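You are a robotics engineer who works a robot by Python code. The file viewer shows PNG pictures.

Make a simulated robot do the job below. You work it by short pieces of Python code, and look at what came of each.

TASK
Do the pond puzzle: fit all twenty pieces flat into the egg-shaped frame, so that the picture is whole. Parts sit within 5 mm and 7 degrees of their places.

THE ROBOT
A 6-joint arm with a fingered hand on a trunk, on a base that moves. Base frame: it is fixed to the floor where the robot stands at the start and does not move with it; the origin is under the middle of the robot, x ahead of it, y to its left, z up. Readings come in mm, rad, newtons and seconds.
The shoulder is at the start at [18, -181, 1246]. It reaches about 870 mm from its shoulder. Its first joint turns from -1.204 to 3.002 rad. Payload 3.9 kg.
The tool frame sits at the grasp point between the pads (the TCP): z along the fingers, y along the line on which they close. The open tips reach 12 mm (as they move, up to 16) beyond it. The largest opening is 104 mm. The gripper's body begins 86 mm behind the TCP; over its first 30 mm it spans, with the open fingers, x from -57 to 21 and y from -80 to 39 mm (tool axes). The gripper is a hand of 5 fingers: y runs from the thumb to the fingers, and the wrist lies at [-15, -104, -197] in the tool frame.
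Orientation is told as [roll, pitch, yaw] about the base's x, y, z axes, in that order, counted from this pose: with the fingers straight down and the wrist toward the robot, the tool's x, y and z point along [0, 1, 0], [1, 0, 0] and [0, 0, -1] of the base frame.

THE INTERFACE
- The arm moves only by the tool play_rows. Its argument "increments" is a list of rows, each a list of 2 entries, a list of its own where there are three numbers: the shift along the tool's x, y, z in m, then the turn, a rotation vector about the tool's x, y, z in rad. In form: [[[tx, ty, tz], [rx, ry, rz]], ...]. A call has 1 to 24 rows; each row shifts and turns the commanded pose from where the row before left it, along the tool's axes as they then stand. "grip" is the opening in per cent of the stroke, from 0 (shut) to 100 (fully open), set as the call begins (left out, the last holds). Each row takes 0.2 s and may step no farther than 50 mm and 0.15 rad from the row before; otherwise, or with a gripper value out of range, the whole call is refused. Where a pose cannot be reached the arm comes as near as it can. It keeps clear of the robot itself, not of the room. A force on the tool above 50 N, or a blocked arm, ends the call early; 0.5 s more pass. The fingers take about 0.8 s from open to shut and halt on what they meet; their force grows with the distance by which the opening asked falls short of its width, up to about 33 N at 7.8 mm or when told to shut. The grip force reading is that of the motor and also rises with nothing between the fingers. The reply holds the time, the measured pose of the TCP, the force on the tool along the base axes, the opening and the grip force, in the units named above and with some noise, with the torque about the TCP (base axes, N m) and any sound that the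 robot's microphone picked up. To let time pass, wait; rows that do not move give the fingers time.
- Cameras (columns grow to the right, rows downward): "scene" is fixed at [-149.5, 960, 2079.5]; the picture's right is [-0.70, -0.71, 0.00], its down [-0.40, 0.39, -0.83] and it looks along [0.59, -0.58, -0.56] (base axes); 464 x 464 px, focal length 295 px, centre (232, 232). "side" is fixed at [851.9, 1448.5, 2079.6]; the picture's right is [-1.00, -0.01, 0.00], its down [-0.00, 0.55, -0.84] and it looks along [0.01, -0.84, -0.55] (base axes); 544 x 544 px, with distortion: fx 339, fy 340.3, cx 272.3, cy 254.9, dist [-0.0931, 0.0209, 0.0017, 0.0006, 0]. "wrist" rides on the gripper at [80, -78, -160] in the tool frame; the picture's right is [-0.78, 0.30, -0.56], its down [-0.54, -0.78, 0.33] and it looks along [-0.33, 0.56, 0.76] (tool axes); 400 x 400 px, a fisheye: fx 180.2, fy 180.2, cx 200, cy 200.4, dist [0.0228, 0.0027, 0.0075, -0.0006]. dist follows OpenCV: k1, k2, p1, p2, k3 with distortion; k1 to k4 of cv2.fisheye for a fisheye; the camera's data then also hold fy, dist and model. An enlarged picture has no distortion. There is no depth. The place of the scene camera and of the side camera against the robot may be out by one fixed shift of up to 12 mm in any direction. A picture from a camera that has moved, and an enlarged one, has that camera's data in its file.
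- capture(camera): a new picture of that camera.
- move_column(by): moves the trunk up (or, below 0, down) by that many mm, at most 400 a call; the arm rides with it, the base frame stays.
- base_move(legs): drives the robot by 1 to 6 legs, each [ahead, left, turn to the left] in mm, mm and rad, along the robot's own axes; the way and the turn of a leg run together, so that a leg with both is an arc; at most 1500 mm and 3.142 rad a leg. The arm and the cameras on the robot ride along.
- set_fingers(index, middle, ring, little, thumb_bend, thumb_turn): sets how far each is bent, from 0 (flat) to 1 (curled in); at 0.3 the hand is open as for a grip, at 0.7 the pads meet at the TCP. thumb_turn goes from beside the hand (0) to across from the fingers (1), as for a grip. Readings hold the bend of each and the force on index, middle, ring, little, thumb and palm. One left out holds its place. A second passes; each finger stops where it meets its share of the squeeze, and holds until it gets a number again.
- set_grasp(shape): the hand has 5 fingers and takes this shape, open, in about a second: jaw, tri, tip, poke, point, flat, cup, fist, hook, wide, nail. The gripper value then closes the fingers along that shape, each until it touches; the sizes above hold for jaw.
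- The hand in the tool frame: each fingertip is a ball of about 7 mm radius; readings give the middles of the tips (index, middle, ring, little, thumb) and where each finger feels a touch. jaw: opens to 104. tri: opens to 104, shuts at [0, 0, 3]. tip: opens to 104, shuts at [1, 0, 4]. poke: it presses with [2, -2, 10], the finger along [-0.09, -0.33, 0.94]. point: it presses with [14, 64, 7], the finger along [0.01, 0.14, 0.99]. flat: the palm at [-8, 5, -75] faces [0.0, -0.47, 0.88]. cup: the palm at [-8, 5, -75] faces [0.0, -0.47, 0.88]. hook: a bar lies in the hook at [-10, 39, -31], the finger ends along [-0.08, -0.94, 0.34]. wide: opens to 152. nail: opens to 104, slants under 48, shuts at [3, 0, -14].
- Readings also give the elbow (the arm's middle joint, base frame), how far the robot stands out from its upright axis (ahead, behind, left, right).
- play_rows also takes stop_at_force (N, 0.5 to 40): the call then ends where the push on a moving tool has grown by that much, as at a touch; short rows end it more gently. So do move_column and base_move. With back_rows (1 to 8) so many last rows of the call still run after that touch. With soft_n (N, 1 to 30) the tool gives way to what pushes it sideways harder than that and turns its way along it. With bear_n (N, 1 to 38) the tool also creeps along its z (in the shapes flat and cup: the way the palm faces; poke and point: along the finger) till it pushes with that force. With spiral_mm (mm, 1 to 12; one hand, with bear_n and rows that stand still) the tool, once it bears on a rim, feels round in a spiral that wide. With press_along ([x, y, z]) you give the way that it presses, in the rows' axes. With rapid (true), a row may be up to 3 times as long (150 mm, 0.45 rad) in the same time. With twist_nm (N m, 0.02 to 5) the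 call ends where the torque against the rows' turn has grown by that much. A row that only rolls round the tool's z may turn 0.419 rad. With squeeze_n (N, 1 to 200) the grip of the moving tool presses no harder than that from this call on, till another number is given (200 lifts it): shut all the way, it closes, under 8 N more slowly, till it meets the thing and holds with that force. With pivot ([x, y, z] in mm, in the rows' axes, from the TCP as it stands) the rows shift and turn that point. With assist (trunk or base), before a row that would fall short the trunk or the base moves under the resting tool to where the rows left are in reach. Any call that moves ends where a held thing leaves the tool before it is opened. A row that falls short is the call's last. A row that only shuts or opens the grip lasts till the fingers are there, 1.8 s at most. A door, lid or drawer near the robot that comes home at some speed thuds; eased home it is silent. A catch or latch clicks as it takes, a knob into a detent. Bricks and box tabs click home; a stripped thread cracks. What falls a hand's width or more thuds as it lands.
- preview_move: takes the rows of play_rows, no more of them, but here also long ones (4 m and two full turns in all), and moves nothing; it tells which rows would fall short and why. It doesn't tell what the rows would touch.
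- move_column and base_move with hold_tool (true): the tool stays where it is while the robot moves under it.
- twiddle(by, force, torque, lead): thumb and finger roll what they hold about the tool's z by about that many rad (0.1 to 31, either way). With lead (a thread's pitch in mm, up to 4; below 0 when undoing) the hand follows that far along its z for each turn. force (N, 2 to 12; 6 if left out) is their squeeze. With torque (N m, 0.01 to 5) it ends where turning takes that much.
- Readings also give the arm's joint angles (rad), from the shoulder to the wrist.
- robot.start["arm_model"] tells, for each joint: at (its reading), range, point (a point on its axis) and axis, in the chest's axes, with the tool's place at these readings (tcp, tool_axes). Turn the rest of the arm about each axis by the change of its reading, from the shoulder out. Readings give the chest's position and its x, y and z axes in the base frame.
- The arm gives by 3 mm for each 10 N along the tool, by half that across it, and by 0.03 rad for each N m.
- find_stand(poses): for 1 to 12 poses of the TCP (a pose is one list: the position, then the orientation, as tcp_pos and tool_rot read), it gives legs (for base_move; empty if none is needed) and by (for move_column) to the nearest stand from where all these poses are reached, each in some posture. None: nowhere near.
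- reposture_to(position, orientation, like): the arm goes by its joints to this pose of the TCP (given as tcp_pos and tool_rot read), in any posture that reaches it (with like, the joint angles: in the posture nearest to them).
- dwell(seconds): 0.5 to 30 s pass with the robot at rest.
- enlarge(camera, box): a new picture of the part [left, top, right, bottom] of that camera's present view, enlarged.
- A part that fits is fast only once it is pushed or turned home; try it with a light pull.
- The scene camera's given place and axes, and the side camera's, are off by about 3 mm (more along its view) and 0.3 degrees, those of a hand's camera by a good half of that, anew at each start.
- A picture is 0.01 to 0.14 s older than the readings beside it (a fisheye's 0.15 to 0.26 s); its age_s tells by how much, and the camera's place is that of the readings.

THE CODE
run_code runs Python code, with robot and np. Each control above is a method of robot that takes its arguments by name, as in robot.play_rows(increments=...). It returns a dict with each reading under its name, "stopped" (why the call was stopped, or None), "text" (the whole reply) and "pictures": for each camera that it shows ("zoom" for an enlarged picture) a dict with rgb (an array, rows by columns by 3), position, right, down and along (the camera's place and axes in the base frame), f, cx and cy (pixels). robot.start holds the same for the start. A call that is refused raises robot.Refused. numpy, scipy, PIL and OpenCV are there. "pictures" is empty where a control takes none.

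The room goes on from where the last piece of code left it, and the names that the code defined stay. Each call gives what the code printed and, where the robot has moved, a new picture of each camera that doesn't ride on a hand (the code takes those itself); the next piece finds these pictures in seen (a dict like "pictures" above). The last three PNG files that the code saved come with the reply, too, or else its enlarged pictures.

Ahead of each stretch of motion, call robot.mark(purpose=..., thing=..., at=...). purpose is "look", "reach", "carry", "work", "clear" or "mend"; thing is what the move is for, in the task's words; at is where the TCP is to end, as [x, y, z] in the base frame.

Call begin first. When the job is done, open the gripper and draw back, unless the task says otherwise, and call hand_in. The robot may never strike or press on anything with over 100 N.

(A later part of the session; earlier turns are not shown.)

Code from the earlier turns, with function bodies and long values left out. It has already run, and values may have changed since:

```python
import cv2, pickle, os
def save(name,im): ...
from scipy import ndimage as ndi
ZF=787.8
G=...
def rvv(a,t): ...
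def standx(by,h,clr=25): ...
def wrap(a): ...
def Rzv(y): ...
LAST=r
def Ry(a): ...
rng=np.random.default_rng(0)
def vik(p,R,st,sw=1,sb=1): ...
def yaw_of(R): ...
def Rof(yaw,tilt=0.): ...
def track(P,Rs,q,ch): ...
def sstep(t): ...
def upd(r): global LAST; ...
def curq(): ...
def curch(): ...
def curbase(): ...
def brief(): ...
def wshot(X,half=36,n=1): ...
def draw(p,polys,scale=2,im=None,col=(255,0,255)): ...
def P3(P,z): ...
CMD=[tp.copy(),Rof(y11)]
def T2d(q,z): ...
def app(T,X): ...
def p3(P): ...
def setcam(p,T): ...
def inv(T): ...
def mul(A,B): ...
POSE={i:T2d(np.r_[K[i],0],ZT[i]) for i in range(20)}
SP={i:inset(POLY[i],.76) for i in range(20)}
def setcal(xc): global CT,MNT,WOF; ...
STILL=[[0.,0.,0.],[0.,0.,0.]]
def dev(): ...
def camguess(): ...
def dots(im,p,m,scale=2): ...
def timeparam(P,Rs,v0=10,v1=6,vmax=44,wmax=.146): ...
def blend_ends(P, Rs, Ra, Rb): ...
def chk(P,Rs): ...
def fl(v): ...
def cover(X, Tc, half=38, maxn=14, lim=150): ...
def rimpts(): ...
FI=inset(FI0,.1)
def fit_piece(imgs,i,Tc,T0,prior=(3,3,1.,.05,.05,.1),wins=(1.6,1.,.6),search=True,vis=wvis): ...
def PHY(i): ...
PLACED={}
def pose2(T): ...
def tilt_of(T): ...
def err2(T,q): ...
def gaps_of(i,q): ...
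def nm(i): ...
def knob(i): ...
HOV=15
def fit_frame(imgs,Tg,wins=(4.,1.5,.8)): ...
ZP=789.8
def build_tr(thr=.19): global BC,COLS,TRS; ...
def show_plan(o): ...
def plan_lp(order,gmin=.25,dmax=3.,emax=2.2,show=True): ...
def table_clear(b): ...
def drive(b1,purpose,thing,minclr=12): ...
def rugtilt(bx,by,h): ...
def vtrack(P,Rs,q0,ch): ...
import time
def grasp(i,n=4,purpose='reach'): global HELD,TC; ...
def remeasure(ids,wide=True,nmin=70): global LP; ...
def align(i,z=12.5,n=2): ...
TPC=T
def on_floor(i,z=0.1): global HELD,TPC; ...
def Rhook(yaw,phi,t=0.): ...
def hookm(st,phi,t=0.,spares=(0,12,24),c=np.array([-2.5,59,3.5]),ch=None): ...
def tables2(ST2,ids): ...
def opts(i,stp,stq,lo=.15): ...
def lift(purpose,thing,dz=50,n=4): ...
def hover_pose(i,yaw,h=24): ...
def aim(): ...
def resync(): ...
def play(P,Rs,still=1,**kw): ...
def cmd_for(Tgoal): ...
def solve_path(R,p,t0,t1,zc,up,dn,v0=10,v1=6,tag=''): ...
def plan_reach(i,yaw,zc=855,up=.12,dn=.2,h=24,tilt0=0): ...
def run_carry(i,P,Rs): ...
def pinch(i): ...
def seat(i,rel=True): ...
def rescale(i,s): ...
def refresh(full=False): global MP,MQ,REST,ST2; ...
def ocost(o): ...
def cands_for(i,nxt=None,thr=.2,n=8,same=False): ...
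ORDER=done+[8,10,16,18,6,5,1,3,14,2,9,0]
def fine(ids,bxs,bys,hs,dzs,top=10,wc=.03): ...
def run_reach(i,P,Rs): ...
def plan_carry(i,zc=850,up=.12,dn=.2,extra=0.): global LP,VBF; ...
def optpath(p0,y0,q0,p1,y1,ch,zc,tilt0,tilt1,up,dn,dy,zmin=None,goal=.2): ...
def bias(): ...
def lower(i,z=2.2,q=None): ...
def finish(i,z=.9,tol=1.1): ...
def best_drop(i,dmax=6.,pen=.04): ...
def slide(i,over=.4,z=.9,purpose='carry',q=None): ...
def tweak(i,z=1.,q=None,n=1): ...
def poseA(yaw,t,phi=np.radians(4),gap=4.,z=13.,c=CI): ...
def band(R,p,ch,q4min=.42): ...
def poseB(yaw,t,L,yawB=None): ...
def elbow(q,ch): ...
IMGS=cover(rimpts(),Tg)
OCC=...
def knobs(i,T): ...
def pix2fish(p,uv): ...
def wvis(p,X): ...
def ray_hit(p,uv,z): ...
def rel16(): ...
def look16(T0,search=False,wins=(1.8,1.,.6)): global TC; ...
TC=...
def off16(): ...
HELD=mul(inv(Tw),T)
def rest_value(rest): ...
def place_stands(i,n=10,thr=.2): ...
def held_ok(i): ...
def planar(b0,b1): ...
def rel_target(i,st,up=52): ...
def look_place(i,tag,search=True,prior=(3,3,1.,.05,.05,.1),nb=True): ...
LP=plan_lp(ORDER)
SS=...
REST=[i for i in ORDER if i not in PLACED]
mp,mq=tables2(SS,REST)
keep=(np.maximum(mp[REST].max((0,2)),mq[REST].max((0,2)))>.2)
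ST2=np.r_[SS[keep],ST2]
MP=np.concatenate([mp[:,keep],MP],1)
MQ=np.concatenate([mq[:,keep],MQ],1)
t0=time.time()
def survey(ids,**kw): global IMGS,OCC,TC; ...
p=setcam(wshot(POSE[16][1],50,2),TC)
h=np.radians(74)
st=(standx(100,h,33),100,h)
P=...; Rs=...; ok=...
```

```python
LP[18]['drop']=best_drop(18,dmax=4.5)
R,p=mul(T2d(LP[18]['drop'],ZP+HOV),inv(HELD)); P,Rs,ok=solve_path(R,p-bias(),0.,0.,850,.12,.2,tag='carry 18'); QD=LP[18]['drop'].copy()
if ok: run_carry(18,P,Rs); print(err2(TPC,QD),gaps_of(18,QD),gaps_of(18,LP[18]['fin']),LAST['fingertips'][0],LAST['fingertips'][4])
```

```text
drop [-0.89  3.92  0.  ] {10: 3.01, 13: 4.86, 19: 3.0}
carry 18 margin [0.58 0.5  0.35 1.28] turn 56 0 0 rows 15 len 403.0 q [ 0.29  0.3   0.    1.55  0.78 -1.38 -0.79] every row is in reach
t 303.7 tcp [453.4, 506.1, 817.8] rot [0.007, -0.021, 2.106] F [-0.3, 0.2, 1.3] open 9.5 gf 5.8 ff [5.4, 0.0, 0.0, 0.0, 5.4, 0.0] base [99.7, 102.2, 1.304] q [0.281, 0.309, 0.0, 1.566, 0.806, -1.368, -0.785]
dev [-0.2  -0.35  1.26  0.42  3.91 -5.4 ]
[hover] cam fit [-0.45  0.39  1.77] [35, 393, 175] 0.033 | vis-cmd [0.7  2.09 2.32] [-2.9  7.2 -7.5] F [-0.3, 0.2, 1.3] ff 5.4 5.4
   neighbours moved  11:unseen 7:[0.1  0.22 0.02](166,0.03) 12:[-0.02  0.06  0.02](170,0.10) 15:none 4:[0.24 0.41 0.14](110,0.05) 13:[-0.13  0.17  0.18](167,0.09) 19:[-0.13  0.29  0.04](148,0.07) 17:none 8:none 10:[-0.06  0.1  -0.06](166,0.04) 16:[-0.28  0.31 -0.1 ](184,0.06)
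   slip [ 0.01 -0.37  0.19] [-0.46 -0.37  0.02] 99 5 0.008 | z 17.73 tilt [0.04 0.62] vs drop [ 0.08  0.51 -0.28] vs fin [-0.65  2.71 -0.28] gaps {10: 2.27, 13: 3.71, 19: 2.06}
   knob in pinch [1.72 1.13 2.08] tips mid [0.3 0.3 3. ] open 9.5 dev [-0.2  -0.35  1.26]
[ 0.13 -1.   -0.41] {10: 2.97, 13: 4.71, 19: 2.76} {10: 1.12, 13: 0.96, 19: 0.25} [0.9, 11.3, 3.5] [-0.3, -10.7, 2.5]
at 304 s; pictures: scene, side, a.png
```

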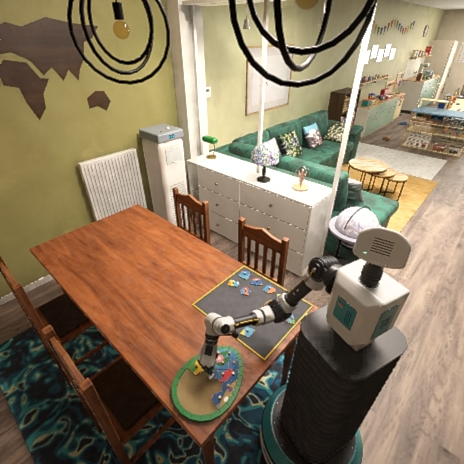

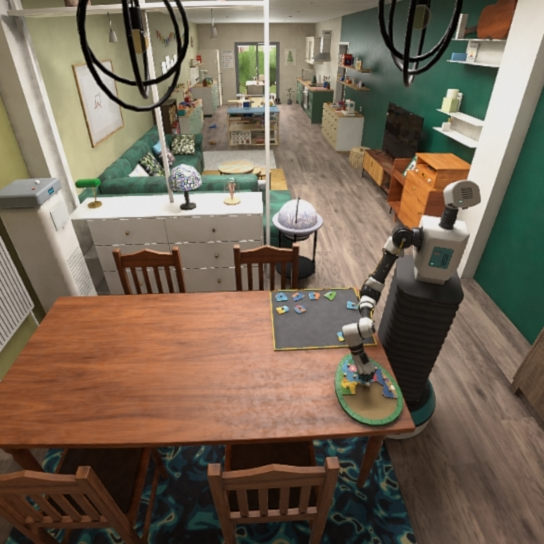

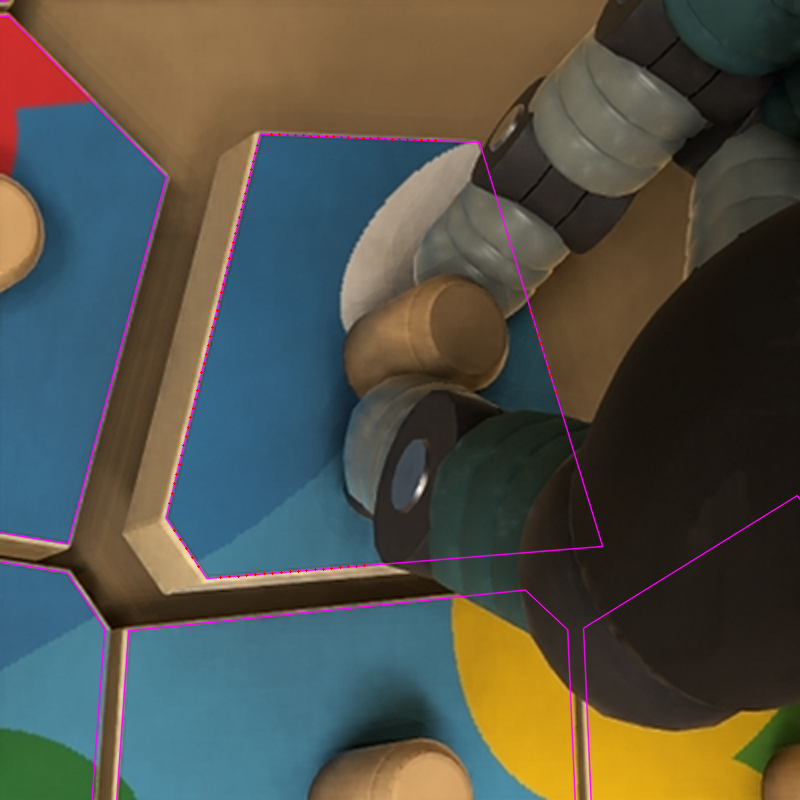

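```python
r=lower(18,q=QD,z=2.6); pinch(18)
if held_ok(18) and TPC[1][2]-ZP<5.5 and np.abs(tilt_of(TPC)).max()<3: print(finish(18,z=1.2))
brief()
```

```text
[down] cam fit [-1.35 -1.1   1.63] [42, 383, 153] 0.035 | vis-cmd [0.64 1.61 1.99] [-4.7  1.1 -5.1] F [-0.2, 0.2, -0.8] ff 5.5 5.5
   neighbours moved  13:[-0.01  0.04  0.02](167,0.09) 19:[ 0.06  0.01 -0.02](134,0.09) 10:[-0.12 -0.03 -0.07](166,0.03)
   slip [-0.03  0.17 -0.32] [-0.07  0.13 -0.02] 99 5 0.009 | z 1.94 tilt [-0.22  0.17] vs drop [-0.03  1.35  0.27] vs fin [-0.85  3.41  0.27] gaps {10: 2.78, 13: 4.33, 19: 2.6}
   knob in pinch [1.63 1.28 2.4 ] tips mid [0.3 0.3 3. ] open 9.6 dev [0.64 0.66 1.08]
[slid] cam fit [-0.08  0.07  0.9 ] [31, 427, 179] 0.032 | vis-cmd [0.96 2.21 1.25] [ 1.6  2.  -4.9] F [0.1, 1.2, 2.1] ff 6.0 5.7
   neighbours moved  13:[ 0.   -0.06 -0.  ](167,0.08) 19:[-0.01 -0.1  -0.02](121,0.08) 10:[0.15 0.03 0.02](166,0.05)
   slip [-0.45  0.32 -0.17] [-0.43 -0.18 -1.31] 98 5 0.007 | z 0.3 tilt [-0.13  0.07] vs drop [ 0.7  -1.62 -1.34] vs fin [-0.04  0.58 -1.34] gaps {10: 0.93, 13: 1.43, 19: -0.01}
   knob in pinch [1.85 1.86 2.59] tips mid [1.35 0.9  4.15] open 8.3 dev [-0.26  0.15  1.03]
[open] cam fit [-0.18 -0.09  0.86] [35, 470, 204] 0.035 | vis-cmd [1.1  1.6  1.19] [-0.6  1.4 -4.4] F [0.5, -0.7, 1.7] ff 0.1 1.6
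   neighbours moved  13:[0.01 0.07 0.02](167,0.09) 19:[ 0.02  0.25 -0.33](99,0.11) 10:[-0.18 -0.04  0.07](167,0.03)
   slip [-0.22  0.36  0.38] [-0.07 -0.16  0.39] 98 5 0.009 | z 0.32 tilt [-0.19  0.2 ] vs drop [ 0.77 -1.99 -0.72] vs fin [ 0.05  0.21 -0.72] gaps {10: 0.99, 13: 1.12, 19: 0.14}
placed 18 vs nominal [ 0.71 -0.63 -1.01] {10: 1.17, 13: 1.31, 19: 0.27}
True
t 308.0 tcp [454.4, 503.1, 801.7] rot [-0.007, -0.035, 2.111] F [0.5, -0.7, 1.7] open 28.5 gf 0.0 ff [0.1, 0.0, 0.0, 0.1, 1.6, 0.0] base [99.7, 102.2, 1.304] q [0.264, 0.309, 0.0, 1.539, 0.819, -1.321, -0.827]
at 308 s; pictures: scene, side, a.png
```

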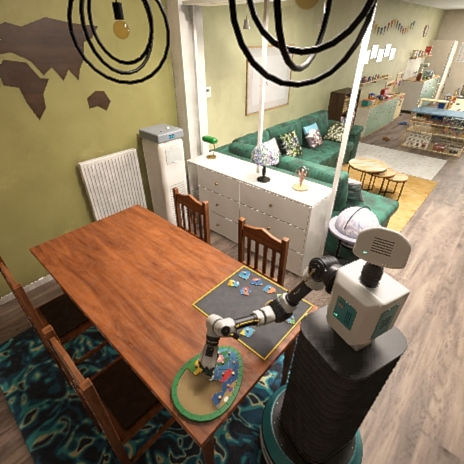

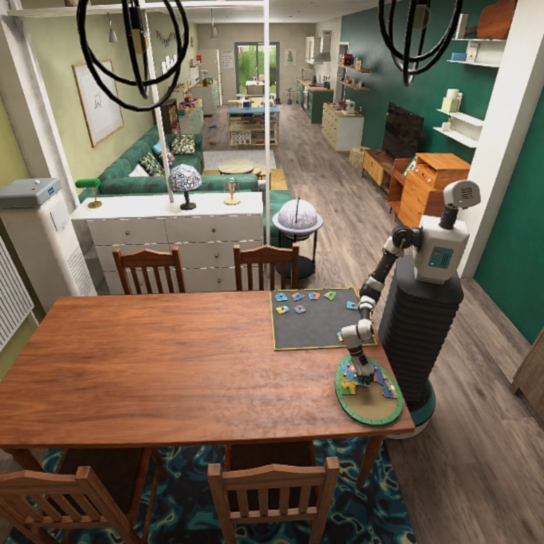

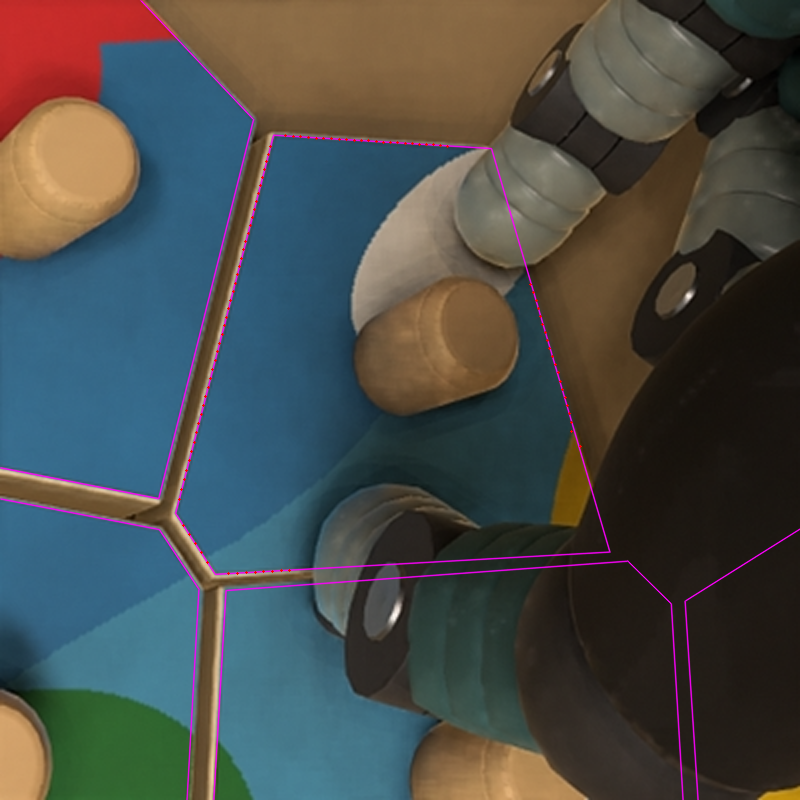

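```python
LP=plan_lp(ORDER); qd=best_drop(6,dmax=7)
for y in (150,165,180,-170):
    R,p=hover_pose(6,np.radians(y),0); print(y,'pick',vik(p,R,curch()),vik(p+[0,0,50],R,curch())[1][:3])
    print('    place here',vik(np.r_[G[6][:2],803],Rof(np.radians(y)+G[6][2]),curch()),'at (55,50,58)',vik(np.r_[G[6][:2],803],Rof(np.radians(y)+G[6][2]),(55,50,np.radians(58),26))[1][:3])
def layout(ids,extra=[],c=(440,560),w=130):
    s=800/(2*w); im=np.full((800,800,3),255,np.uint8); f=lambda X:np.round(np.c_[(X[:,0]-c[0]+w)*s,(c[1]+w-X[:,1])*s]*16).astype(np.int32)
    cv2.polylines(im,[f(np.asarray(FI))],True,(0,150,0),1,cv2.LINE_AA,4)
    for j in range(20):
        T=POSE[j] if j in PLACED else T2d(LP[j]['fin'],ZP); X=app(T,p3(PHY(j))); cv2.polylines(im,[f(X)],True,(0,0,0) if j in PLACED else (255,0,0),1,cv2.LINE_AA,4)
        cv2.putText(im,str(j),tuple((f(T[1][None])[0]//16).tolist()),0,.6,(0,0,200),1)
    save('a.png',im)
layout([])
```

```text
clearances {6: 1.3, 5: 1.89, 1: 1.48, 3: 1.26, 14: 2.0, 2: 1.18, 9: 1.28, 0: 0.8} slack 0.0
drop [2.07 2.08 0.08] {8: 3.16, 10: 2.52, 16: 1.38, 18: 1.37}
150 pick (array([-0.29,  1.18,  0.  ,  0.7 ,  2.06, -1.55, -2.38]), array([0.45, 0.35, 1.95, 3.  , 9.  ])) [0.33 0.31 2.33]
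    place here (array([ 0.27,  0.1 ,  0.  ,  1.56,  0.48, -1.29, -0.6 ]), array([ 0.5 ,  1.28, -0.1 ,  1.13,  9.  ])) at (55,50,58) [0.25 1.15 0.15]
165 pick (array([-0.15,  1.14,  0.  ,  0.67,  1.81, -1.68, -2.55]), array([0.32, 0.31, 1.87, 2.86, 9.  ])) [0.47 0.33 2.25]
    place here (array([ 0.34,  0.15,  0.  ,  1.48,  0.65, -1.39, -0.85]), array([0.55, 1.33, 0.06, 1.23, 9.  ])) at (55,50,58) [0.28 0.77 0.55]
180 pick (array([-0.11,  1.11,  0.  ,  0.72,  1.63, -1.75, -2.71]), array([0.25, 0.34, 1.83, 2.78, 9.  ])) [0.37 0.35 2.21]
    place here (array([ 0.43,  0.17,  0.  ,  1.36,  0.76, -1.5 , -1.11]), array([0.5 , 1.35, 0.19, 1.38, 9.  ])) at (55,50,58) [ 0.17 -0.22  1.1 ]
-170 pick (array([-0.12,  1.1 ,  0.  ,  0.79,  1.55, -1.78, -2.8 ]), array([0.2 , 0.39, 1.81, 2.76, 9.  ])) [0.28 0.35 2.2 ]
    place here (array([ 0.5 ,  0.17,  0.  ,  1.26,  0.8 , -1.59, -1.28]), array([0.42, 1.34, 0.27, 1.49, 9.  ])) at (55,50,58) [ 0.06 -0.48  1.22]
at 308 s; pictures: a.png
```

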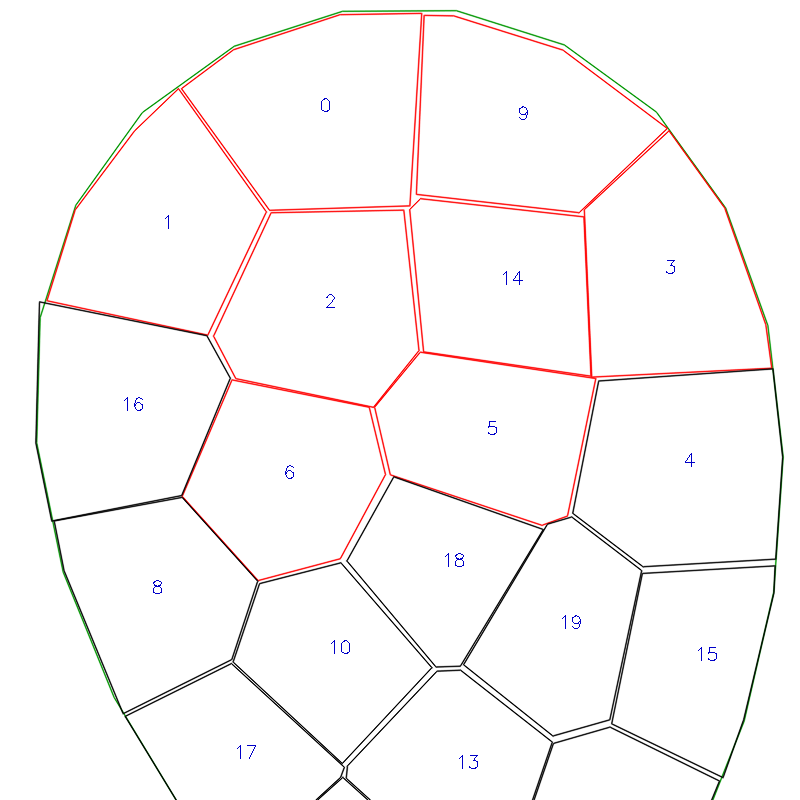

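```python
P,Rs,ok=plan_reach(6,np.radians(184)); print(P.round()[::2])
if ok and run_reach(6,P,Rs):
    ok=grasp(6); print(ok,dev())
    if ok:
        LP=plan_lp(ORDER); QD=best_drop(6,dmax=4); R,p=mul(T2d(QD,ZP+HOV),inv(HELD)); P,Rs,ok=solve_path(R,p-bias(),0.,0.,850,.12,.2,tag='carry 6'); print(P.round()[::2])
        print(chk(np.r_[P[::2],[P[-1]-[0,0,15]]],np.r_[Rs[::2],[Rs[-1]]])[:60])
```

```text
reach 6 yaw 184 margin [0.29 0.37 0.35 1.28] turn 63 opt [[12.1, 14.3, -6.2, 0.1], [21.3, 13.9, -2.0, 0.0]] rows 19 len 584.0 q [-0.28  1.21  0.    0.89  1.8  -1.71 -2.68] would fall short: row 13, 14, 15, 16 (row 13: the arm can't take that pose from this posture; short by 21.0 mm and 0.035 rad; another posture of the a
reach 6 yaw 184 margin [0.29 0.37 0.35 1.28] turn 63 opt [[11.1, 11.7, -4.5, 0.1], [13.0, 24.4, -8.2, -0.0]] rows 19 len 582.0 q [-0.28  1.21  0.    0.89  1.8  -1.71 -2.68] would fall short: row 13, 14, 15, 16 (row 13: the arm can't take that pose from this posture; short by 29.0 mm and 0.052 rad; another posture of the a
reach 6 yaw 184 margin [0.29 0.37 0.35 1.28] turn 63 opt [[12.9, 21.7, -4.1, -0.1], [8.6, 43.8, -12.0, -0.1]] rows 19 len 586.0 q [-0.28  1.21  0.    0.89  1.8  -1.71 -2.68] would fall short: row 13, 14, 15, 16 (row 13: the arm can't take that pose from this posture; short by 22.0 mm and 0.052 rad; another posture of the a
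reach 6 yaw 184 margin [0.29 0.24 0.35 1.28] turn 63 0 0 rows 19 len 579.0 q [-0.28  1.21  0.    0.89  1.8  -1.71 -2.68] would fall short: row 10, 11, 12, 13, 14, 15, 16 (row 10: the arm can't take that pose from this posture; short by 29.0 mm and 0.052 rad; another post
[[454. 503. 816.]
 [474. 466. 843.]
 [512. 395. 852.]
 [551. 321. 855.]
 [590. 247. 855.]
 [629. 172. 855.]
 [667. 100. 855.]
 [696.  45. 852.]
 [710.  19. 840.]
 [710.  19. 825.]]
at 308 s; pictures: scene, side
```

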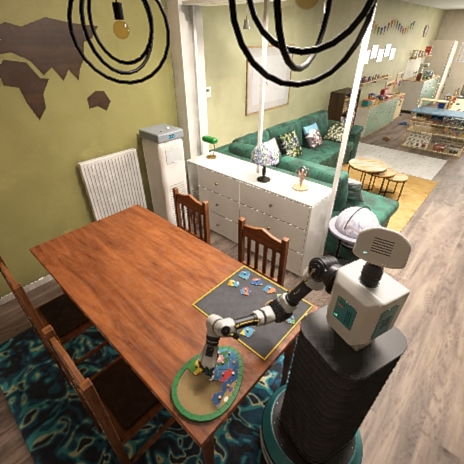

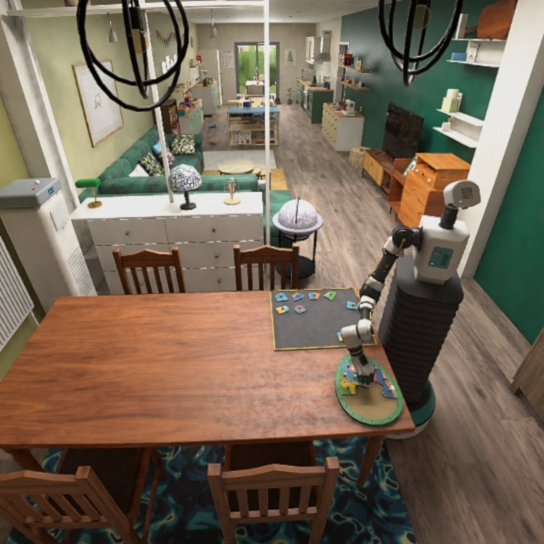

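```python
Q,m=track(P,Rs,curq(),curch()); print(np.c_[np.arange(1,len(P)+1),Q[:,[0,1,3,4,5]],m[:,1]].round(2)); print(chk(P,Rs)[:200]); print(dev())
```

```text
[[ 1.    0.27  0.32  1.56  0.83 -1.35  1.2 ]
 [ 2.    0.26  0.37  1.62  0.88 -1.38  1.14]
 [ 3.    0.2   0.48  1.67  1.01 -1.39  1.04]
 [ 4.    0.13  0.62  1.72  1.17 -1.37  0.92]
 [ 5.    0.05  0.77  1.73  1.35 -1.33  0.8 ]
 [ 6.   -0.04  0.92  1.73  1.53 -1.28  0.69]
 [ 7.   -0.13  1.06  1.7   1.7  -1.23  0.58]
 [ 8.   -0.23  1.19  1.65  1.87 -1.2   0.49]
 [ 9.   -0.34  1.3   1.59  2.03 -1.2   0.41]
 [10.   -0.44  1.39  1.51  2.16 -1.21  0.34]
 [11.   -0.54  1.46  1.43  2.26 -1.25  0.29]
 [12.   -0.61  1.49  1.33  2.31 -1.31  0.26]
 [13.   -0.63  1.48  1.24  2.29 -1.39  0.27]
 [14.   -0.6   1.44  1.16  2.22 -1.47  0.31]
 [15.   -0.55  1.39  1.08  2.12 -1.55  0.34]
 [16.   -0.48  1.34  1.    2.03 -1.62  0.36]
 [17.   -0.39  1.28  0.95  1.92 -1.67  0.38]
 [18.   -0.33  1.24  0.91  1.85 -1.7   0.4 ]
 [19.   -0.28  1.21  0.89  1.8  -1.71  0.4 ]]
would fall short: row 10, 11, 12, 13, 14, 15, 16 (row 10: the arm can't take that pose from this posture; short by 29.0 mm and 0.052 rad; another posture of the arm reaches the last pose; with assist 
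[-0.06 -0.35  1.03  5.64 -3.9  -3.31]
at 308 s; pictures: scene, side
```

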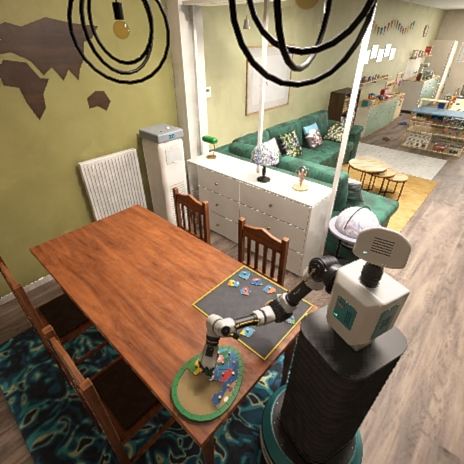

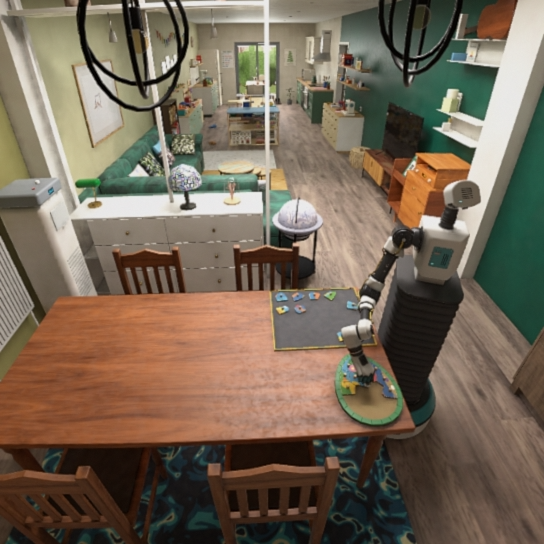

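```python
def unleaned(ch=None):
    ch=curch() if ch is None else ch; b=curbase(); T,on=rugtilt(*b); o=np.r_[b[:2],0]
    return (T.T@(ch[0]-o-[0,0,2.5*(on>0)])+o,T.T@ch[1]),on>0
cu,_=unleaned(); Q,m=track(P,Rs,curq(),cu); print(np.c_[np.arange(1,len(P)+1),Q[:,[0,1,3]],m[:,1],m[:,4]].round(2)[6:])
_vt=vtrack
def vtrack(P,Rs,q0,ch):
    Q,m=_vt(P,Rs,q0,ch); cu,lean=unleaned(ch)
    if lean:
        Q2,m2=_vt(P,Rs,q0,cu); m[...,1]=np.minimum(m[...,1],np.where(m2[...,4]>0,m2[...,1]+.17,m2[...,4]+1.))
    return Q,m
t0=time.time(); P,Rs,ok=plan_reach(6,np.radians(184),zc=848); print(P.round()[::2],time.time()-t0)
```

```text
[[ 7.   -0.28  1.21  1.86  0.36  9.  ]
 [ 8.   -0.45  1.43  1.8   0.21  9.  ]
 [ 9.   -0.74  1.74  1.68  0.03 -1.01]
 [10.   -0.65  1.6   1.66  0.12 -1.07]
 [11.   -0.67  1.58  1.58  0.14 -1.09]
 [12.   -0.7   1.57  1.49  0.16 -1.1 ]
 [13.   -0.73  1.55  1.4   0.18 -1.1 ]
 [14.   -0.77  1.54  1.31  0.2  -1.09]
 [15.   -0.8   1.53  1.24  0.21 -1.08]
 [16.   -0.84  1.54  1.18  0.2  -1.07]
 [17.   -0.96  1.59  1.14  0.14 -1.03]
 [18.   -1.05  1.64  1.1   0.09  9.  ]
 [19.   -0.89  1.53  1.12  0.2   9.  ]]
reach 6 yaw 184 margin [ 0.28 -0.02  0.35  1.28] turn 63 opt [[-10.9, 37.1, 14.2, 0.1], [56.8, 55.6, -11.7, -0.3]] rows 19 len 607.0 q [-0.28  1.21  0.    0.89  1.8  -1.71 -2.68] would fall short: row 16 (row 16: joint 1 at its end (1 is at the shoulder); short by 5.0 mm and 0.017 rad; another posture of the arm reaches the las
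reach 6 yaw 184 margin [ 0.27 -0.02  0.35  1.28] turn 63 opt [[39.2, -2.1, -4.8, -0.0], [68.6, 55.2, -25.0, -0.5]] rows 20 len 618.0 q [-0.28  1.21  0.    0.89  1.8  -1.71 -2.68] would fall short: row 18 (row 18: the arm can't take that pose from this posture; short by 9.0 mm and 0.035 rad; another posture of the arm reaches th
reach 6 yaw 184 margin [ 0.29 -0.03  0.35  1.28] turn 63 opt [[2.2, 20.0, -13.2, -0.1], [52.5, 75.1, -2.2, -0.3]] rows 19 len 604.0 q [-0.28  1.21  0.    0.89  1.8  -1.71 -2.68] would fall short: row 16 (row 16: the arm can't take that pose from this posture; short by 6.0 mm and 0.017 rad; another posture of the arm reaches th
reach 6 yaw 184 margin [0.29 0.31 0.35 1.28] turn 63 0 0 rows 18 len 571.0 q [-0.28  1.21  0.    0.89  1.8  -1.71 -2.68] would fall short: row 10, 11, 12, 13, 14, 15, 16 (row 10: the arm can't take that pose from this posture; short by 33.0 mm and 0.07 rad; another postu
[[454. 503. 817.]
 [478. 459. 838.]
 [518. 383. 846.]
 [559. 306. 848.]
 [600. 228. 848.]
 [640. 151. 848.]
 [678.  80. 847.]
 [703.  33. 844.]
 [710.  19. 832.]] 12.089369535446167
at 308 s; pictures: scene, side
```

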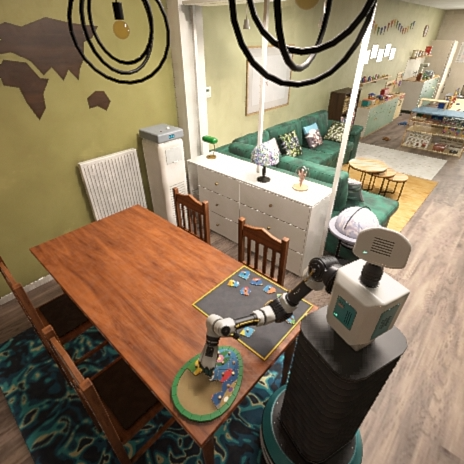

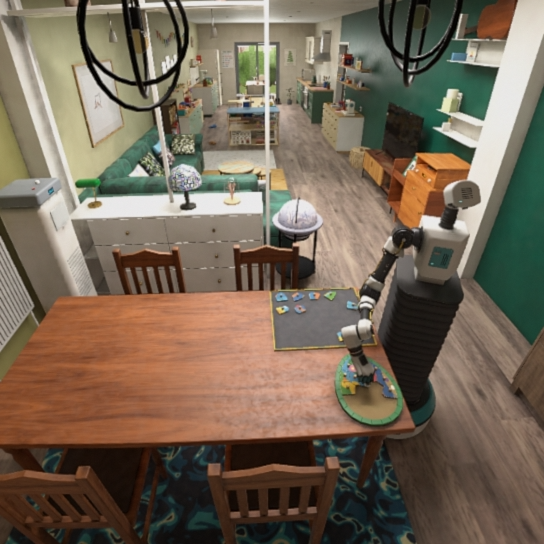

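```python
brief(); print(sorted(PLACED))
def zreq(P,i,hold):
    # lowest safe TCP height over knobs, the rim and the tray
    z=np.full(P.shape[:-1],(787 if hold else 780)+(23 if hold else 12)+14.); below=23 if hold else 12; rad=62 if hold else 48
    for j in range(20):
        if j==i: continue
        k=knob(j); d=np.linalg.norm(P[...,:2]-k[:2],axis=-1)
        z=np.maximum(z,k[2]+17.5+below+(13 if hold else 11)-np.maximum(d-rad,0)*.35)
    return z
def optpath3(R1,p1,i,hold,t0=0.,t1=0.,dy=None,up=.12,dn=.2,goal=.36,zc=848,its=9,lift0=True):
    ch=curch(); p0=CMD[0].copy(); y0=yaw_of(CMD[1]@Ry(-t0)); y1=yaw_of(R1@Ry(-t1)); q0=curq(); q1,_=vik(p1,R1,ch); d=wrap(y1-y0)
    if dy is None: dy=sorted([x for x in (d,d-np.sign(d)*2*np.pi) if abs(x)<4.9],key=lambda x:abs(x+(q1[6]-q0[6])))[0]
    t=np.linspace(0,1,200); s=sstep((t-up)/(1-up-dn)); base=p0+(p1-p0)*s[:,None]
    a=np.sin(np.clip(t/.3,0,1)*np.pi/2); b=np.sin(np.clip((1-t)/.3,0,1)*np.pi/2)
    Bs=np.stack([9.5*s*(1-s)**3,16*s*s*(1-s)**2,9.5*s**3*(1-s)]); idx=np.linspace(0,199,30).astype(int); Rt=rvv(np.array([0,1.,0]),t0+(t1-t0)*s)
    def mkp(V,ii):
        O=np.einsum('nkc,kt->ntc',V,Bs[:,ii]); P=base[ii]+O[...,:3]*[1,1,0]; zr=zreq(P,i,hold)+np.maximum(O[...,2],0)
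        if len(ii)==200: zr=np.maximum(zr-1,ndi.gaussian_filter1d(ndi.maximum_filter1d(zr,15,axis=1),6,axis=1))
        z0=p0[2]+(np.maximum(zr,p0[2] if not lift0 else 0)-p0[2])*a[ii]; z1=p1[2]+(np.maximum(zr,p1[2])-p1[2])*b[ii]
        w=sstep((t[ii]-.3)/.4); P[...,2]=z0*(1-w)+z1*w
        return P,Rzv(y0+dy*s[ii]+O[...,3])@Rt[ii]
    mu=np.zeros((3,4)); sg=np.tile([45,45,8,.3],(3,1)).astype(float); best=None
    for it in range(its):
        V=mu+sg*rng.standard_normal((150,3,4)); V[0]=mu; V[2]=0
        if best is not None: V[1]=best[1]
        P,Rs=mkp(V,idx); Q,m=vtrack(P,Rs,q0,ch); mm=np.minimum(m[...,1],m.min(2)+.17); g=np.minimum(goal,np.minimum(np.maximum(mm[:,:1],.05)+t[idx]*.6,np.maximum(mm[:,-1:],.2)+(1-t[idx])*.6))
        L=np.linalg.norm(np.diff(P,axis=1),axis=2).sum(1)
        sc=-np.maximum(g-mm,0).max(1)-.5*np.maximum(g-mm,0).mean(1)-np.abs(np.diff(Q,axis=1)).sum((1,2))*.004-L*.0002-((V/[100,100,30,.8])**2).sum((1,2))*.004
        o=np.argsort(-sc)[:16]; mu=V[o].mean(0); sg=V[o].std(0)*1.15+[1,1,.3,.01]
        if best is None or sc[o[0]]>best[0]: best=(sc[o[0]],V[o[0]].copy(),Q[o[0]],m[o[0]])
    P,Rs=mkp(best[1][None],np.arange(200))
    P,Rs=timeparam(P[0],blend_ends(P[0],Rs[0],CMD[1],R1),v0=10,v1=6); txt=chk(P,Rs).split('\n')[0]
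    print('path margin',best[3].min(0)[:4],'turn',round(np.degrees(dy)),'rows',len(P),'len',np.linalg.norm(np.diff(P,axis=0),axis=1).sum().round(),'q',best[2][-1],txt[:170])
    return P,Rs,(best[3][:,[0,2,3,4]].min()>.05 and txt.startswith('every'))
cu,_=unleaned()
for y in (165,175,184):
    for h in (0,22):
        R,p=hover_pose(6,np.radians(y),h); print(y,h,vik(p,R,cu)[1][:2],vik(p,R,curch())[1][:2])
R,p=hover_pose(6,np.radians(182),22); P,Rs,ok=optpath3(R,p,6,False); print(ok,P.round())
```

```text
t 308.0 tcp [454.4, 503.1, 801.7] rot [-0.007, -0.035, 2.111] F [0.5, -0.7, 1.7] open 28.5 gf 0.0 ff [0.1, 0.0, 0.0, 0.1, 1.6, 0.0] base [99.7, 102.2, 1.304] q [0.264, 0.309, 0.0, 1.539, 0.819, -1.321, -0.827]
[4, 7, 8, 10, 11, 12, 13, 15, 16, 17, 18, 19]
165 0 [0.46 0.38] [0.32 0.31]
165 22 [0.2  0.23] [0.39 0.38]
175 0 [0.4  0.39] [0.27 0.32]
175 22 [0.27 0.23] [0.32 0.38]
184 0 [0.34 0.39] [0.24 0.36]
184 22 [0.26 0.23] [0.29 0.4 ]
path margin [0.29 0.4  0.35 1.28] turn 61 rows 18 len 554.0 q [-0.27  1.2   0.    0.86  1.8  -1.71 -2.67] every row is in reach
True [[454. 503. 815.]
 [465. 489. 826.]
 [483. 462. 829.]
 [504. 427. 830.]
 [526. 389. 830.]
 [546. 351. 827.]
 [567. 313. 819.]
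 [589. 275. 815.]
 [611. 237. 816.]
 [633. 199. 817.]
 [654. 161. 819.]
 [673. 124. 821.]
 [687.  92. 822.]
 [697.  66. 823.]
 [704.  46. 823.]
 [707.  32. 823.]
 [709.  25. 823.]
 [710.  19. 823.]]
at 308 s; pictures: scene, side
```

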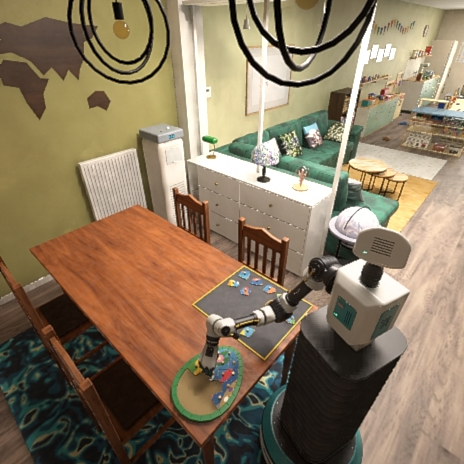

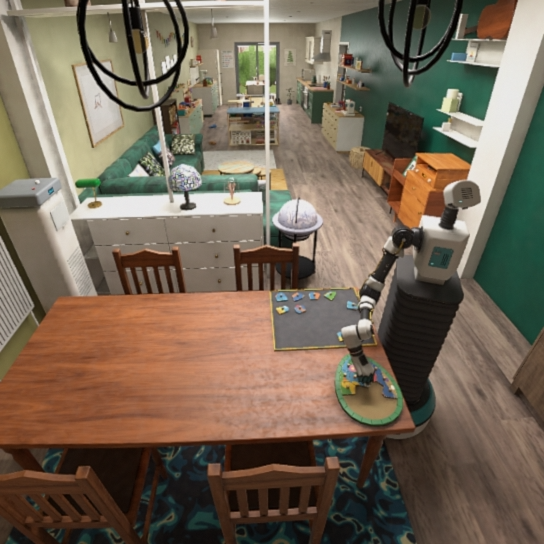

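```python
P2=np.r_[[P[0]+[0,0,2]],[P[0]*.85+P[1]*.15+[0,0,13]],P[1:]]; Rs2=np.r_[[Rs[0]],[Rs[0]],Rs[1:]]
P2[2:7,2]=np.maximum(P2[2:7,2],[836,838,838,837,833]); P2[7:10,2]=np.maximum(P2[7:10,2],[826,820,818])
txt=chk(P2,Rs2); print(txt[:100],P2[:10].round())
if txt.startswith('every') and run_reach(6,P2,Rs2):
    ok=grasp(6); print(ok,dev())
```

```text
every row is in reach
fingertips at the last pose, as now bent (base frame): [[689.0, 18.0, 819.0],  [[454. 503. 817.]
 [456. 501. 830.]
 [465. 489. 836.]
 [483. 462. 838.]
 [504. 427. 838.]
 [526. 389. 837.]
 [546. 351. 833.]
 [567. 313. 826.]
 [589. 275. 820.]
 [611. 237. 818.]]
t 312.8 tcp [708.7, 21.0, 825.2] rot [-0.006, 0.034, -3.104] F [0.1, 0.0, -0.3] open 28.2 gf 0.0 ff [0.1, 0.1, 0.1, 0.0, 0.0, 0.0] base [99.7, 102.2, 1.304] q [-0.496, 1.316, 0.0, 1.014, 2.005, -1.552, -2.634]
dev [ -1.46   1.98   2.15   7.23 -33.76   2.79]
[hover 6] ids [6, 5, 1, 2, 3] cam fit [ 2.31  0.38 -0.16] bias [-0.09  0.1   0.04 -0.06 -0.03] vis-cmd [0.92 3.73 1.6 ] knob in tool [ 1.93  1.27 37.6 ] shape change 0.48 scale 0.9948
   before closing: knob off the pinch (across, along, down) [-0.56 -1.04 -1.58] tips [-0.7 20.9  4.1] [ -0.6 -22.4   3.9]
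t 316.0 tcp [707.7, 17.0, 799.6] rot [-0.009, 0.025, -3.107] F [-0.6, -0.2, 1.2] open 6.8 gf 6.1 ff [1.3, 0.0, 0.0, 0.0, 1.5, 0.1] base [99.7, 102.2, 1.304] q [-0.326, 1.19, 0.0, 0.911, 1.813, -1.63, -2.658]
tips [0.7, 9.1, 3.6] [-0.4, -14.1, 3.7] touch [[-1.2, 4.1, 3.7], None, None, None, [-0.9, -7.9, 3.0]]
   in hand: moved [-1.97  1.92 -0.92] [0.27 0.2  0.97] 118 0.007 knob at pinch height [-2.29 -0.14  2.81]
True [ -1.43  -0.34   1.41   9.86 -24.67  -0.2 ]
at 316 s; pictures: scene, side, c.png, b.png
```

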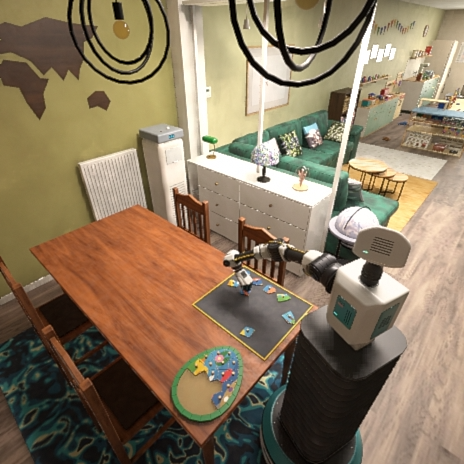

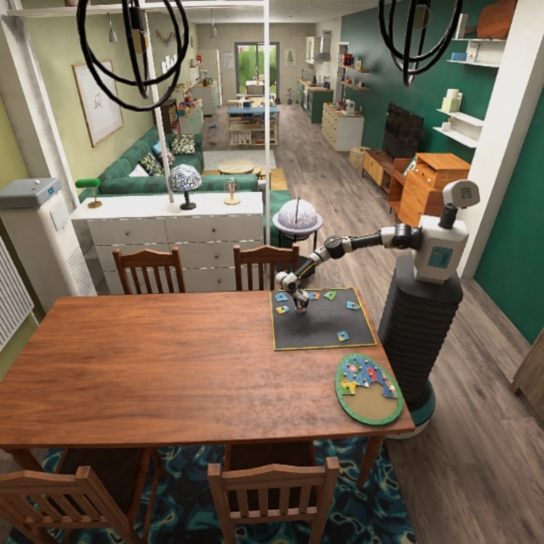

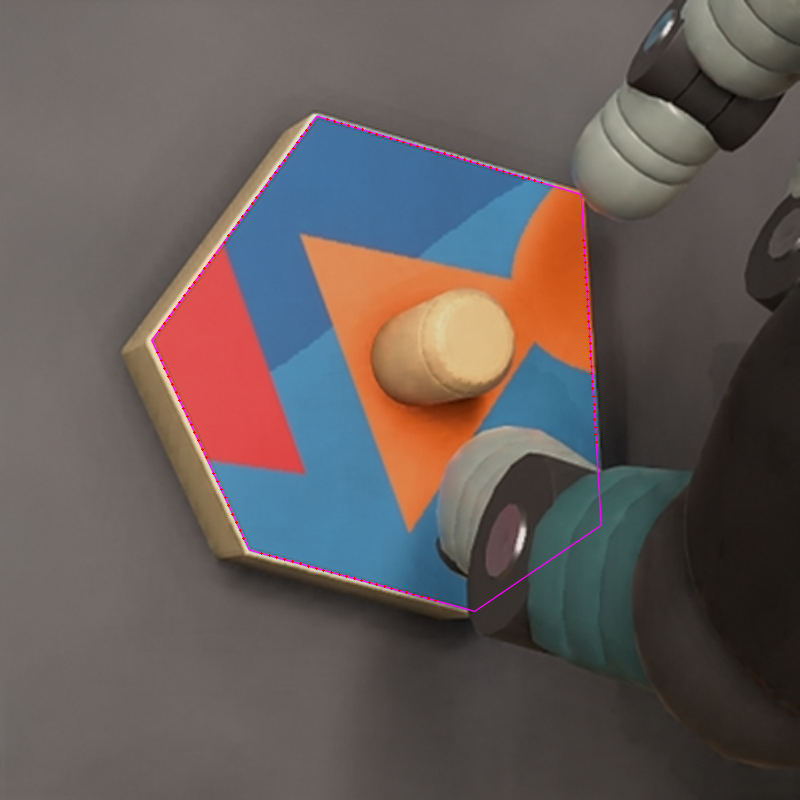

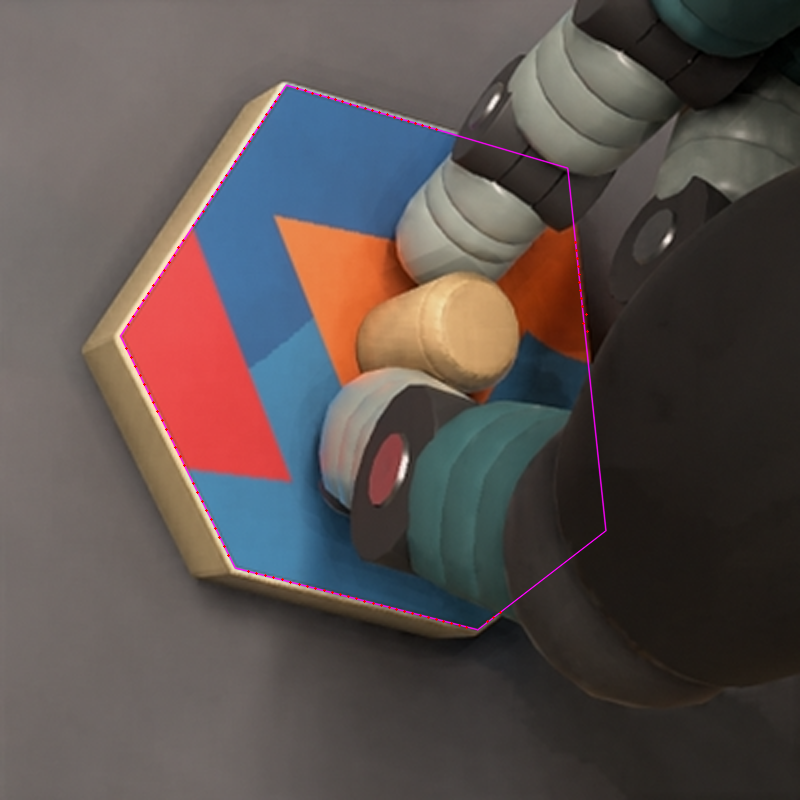

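```python
import inspect,time
import dis
import io,contextlib
s=io.StringIO()
with contextlib.redirect_stdout(s): dis.dis(grasp)
out=[]
for l in s.getvalue().split('\n'):
    t=l.split()
    if not t: out.append('\n'); continue
    if '(' in l: out.append(l[l.index('(')+1:l.rindex(')')] if ')' in l else '')
    elif 'CALL' in l: out.append('CALL')
    elif 'RETURN' in l: out.append('RET')
    elif 'SUBSCR' in l: out.append('[]')
    elif 'NEG' in l: out.append('neg')
print(' '.join(out))
print(LAST['text'])
```

```text
range + NULL 3 CALL to L10 attempt 
 mul + NULL TC inv + NULL CT CALL CALL Tw Rof + NULL yaw_of + NULL CMD 1 [] Ry + NULL TILT i [] neg CALL @ CALL TILT i [] CALL Rg CMD 1 [] T Rg @ dR 
 knob + NULL i CALL 0 0 GOFF 2 [] 3.5 - + Tw 0 [] dR @ np r_ GOFF None 2 3.5 [] @ - want 
 robot mark + NULL|self purpose nm + NULL i CALL fl + NULL CMD 0 [] want + Tw 1 [] - CALL ('purpose', 'thing', 'at') CALL 
 play + NULL line + NULL CMD 0 [] want + Tw 1 [] - Rg, attempt 0 bool(==) to L2 n to L3 1 CALL 1 4 ('still', 'stop_at_force') CALL r 
 r 'stopped' [] to L4 brief + NULL CALL False 
 look_knob + NULL i CALL k, p ob mul + NULL TC inv + NULL CT CALL CALL Tw np array + NULL|self LAST 'fingertips' [] CALL ft 
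 Tw 0 [] Ry + NULL TILT i [] neg CALL @ T knob + NULL i CALL 0 0 GOFF 2 [] 3.5 - + app + NULL Tw np r_ GOFF None 2 3.5 [] CALL - @ kk 
 print + NULL '   before closing: knob off the pinch (across, along, down)' kk 'tips' ft 0 [] ft 4 [] CALL 
 abs + NULL kk 0 [] CALL 1.1 bool(<) to L5 to L1 abs + NULL kk 1 [] CALL 3 bool(<) to L6 to L1 -2.2 kk 2 [] bool(<) to L8 3.3 bool(<) to L7 to L1 to L9 to L1 to L11 
 
 upd + NULL robot play_rows + NULL|self STILL 0 SQ ('increments', 'grip', 'squeeze_n') CALL CALL brief + NULL CALL print + NULL 'tips' LAST 'fingertips' [] 0 [] LAST 'fingertips' [] 4 [] 'touch' LAST get + NULL|self 'touch' CALL CALL 
 wshot + NULL POSE i [] 1 [] 38 2 CALL p fit_piece + NULL p i TC POSE i [] (3, 3, 1.0, 0.05, 0.05, 0.1) 'rot' ('prior', 'search') CALL T, d m r mul + NULL inv + NULL Tw CALL T CALL HELD 
 print + NULL '   in hand: moved' d None 3 np degrees + NULL|self d 3 None CALL len + NULL r CALL np median + NULL|self np abs + NULL|self r CALL CALL round + NULL|self 3 CALL 'knob at pinch height' app + NULL HELD np r_ CEN i [] GOFF 2 [] 3.5 - [] CALL CALL 
 setcam + NULL p TC CALL p save + NULL 'b.png' dots + NULL draw + NULL p app + NULL T p3 + NULL SP i [] CALL CALL 2 CALL p m CALL CALL 
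 LAST 'opening' [] 3 > to L12 len + NULL r CALL 40 > RET 

time: 316.0
tcp_pos: [707.7, 17.0, 799.6]
tool_rot: [-0.009, 0.025, -3.107]
contact_force: [-0.6, -0.2, 1.2]
mean force: [-0.17, 0.07, 0.53]
moment: [0.04, 0.02, -0.01]
opening: 6.8
grip_force: 6.1
shape: tip
bend: [0.67, 0.93, 0.95, 0.96, 0.66, 1.0]
finger forces: [1.3, 0.0, 0.0, 0.0, 1.5, 0.1]
fingertips: [[0.7, 9.1, 3.6], [-8.6, -4.1, -46.8], [-24.3, -7.0, -55.3], [-37.1, -7.9, -61.0], [-0.4, -14.1, 3.7]]
touch: [[-1.2, 4.1, 3.7], -, -, -, [-0.9, -7.9, 3.0]]
joint angles: [-0.326, 1.19, 0.0, 0.911, 1.813, -1.63, -2.658]
elbow: [567.0, -27.9, 1148.4]
joints allow a turn about the tool's z of: [0.698, -0.873]
trunk travel left (down, up): [-377.0, 80.0]
robot x, y, heading: [99.7, 102.2, 1.304]
stands out: [283.0, 325.0, 289.0, 762.0]
chest position: [63.2, 68.3, 1274.4]
chest axes: [[0.2687, 0.9632, -0.0046], [-0.9631, 0.2686, -0.0181], [-0.0162, 0.0093, 0.9998]]
stops so far: 1
at 316 s; pictures: none, as the robot has not moved
```

```python
i=6
Tw=mul(TC,inv(CT)); Tp=mul(Tw,HELD); print('piece now',pose2(Tp),'old',pose2(POSE[i]),Tp[1][2],POSE[i][1][2])
z6=POSE[i][1][2]; R6old=POSE[i]
robot.mark(purpose='mend',thing=nm(i),at=fl(CMD[0]))
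upd(robot.play_rows(increments=[STILL],grip=27)); brief()
# planar refit with the camera pose from neighbours
Tg=camguess(); q=pose2(Tp)
POSE[i]=T2d(q,z6)
w=setcam({},Tg); ids=[j for j in range(20) if j!=i and j not in PLACED and np.linalg.norm(POSE[j][1]-POSE[i][1])<260 and wvis(w,app(POSE[j],p3(SP[j]))).mean()>.5]
print(ids, 'TC vs guess',TC[1]-Tg[1])
p=wshot(POSE[i][1],38,2); T,d,m,r=fit_piece([p],i,TC,POSE[i],prior=(3,3,.01,.0001,.0001,.1),search=True); POSE[i]=T
print(d,len(r),np.median(np.abs(r)), 'knob in tool',app(inv(mul(TC,inv(CT))),knob(i)+[0,0,9.3]), LAST['fingertips'][0],LAST['fingertips'][4])
p=setcam(p,TC); save('a.png',dots(draw(p,[app(T,p3(SP[i]))],2),p,m))
```

```text
piece now [709.27  22.2    0.02] old [711.23  20.28   0.  ] 786.0970467580921 787.0227206859636
t 317.3 tcp [707.2, 17.0, 799.0] rot [-0.008, 0.023, -3.107] F [-0.5, 0.3, -0.4] open 28.7 gf 0.0 ff [0.5, 0.1, 0.0, 0.0, 0.0, 0.1] base [99.7, 102.2, 1.304] q [-0.326, 1.19, 0.0, 0.911, 1.813, -1.632, -2.658]
[0, 1, 2, 3, 5] TC vs guess [1.7  2.28 0.08]
[ 0.95  0.2  -0.   -0.   -0.   -0.  ] 98 0.036011954591878226 knob in tool [-2.51 -1.09  1.91] [-0.2, 22.4, 3.9] [0.9, -22.2, 2.9]
at 317 s; pictures: scene, side, a.png
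```

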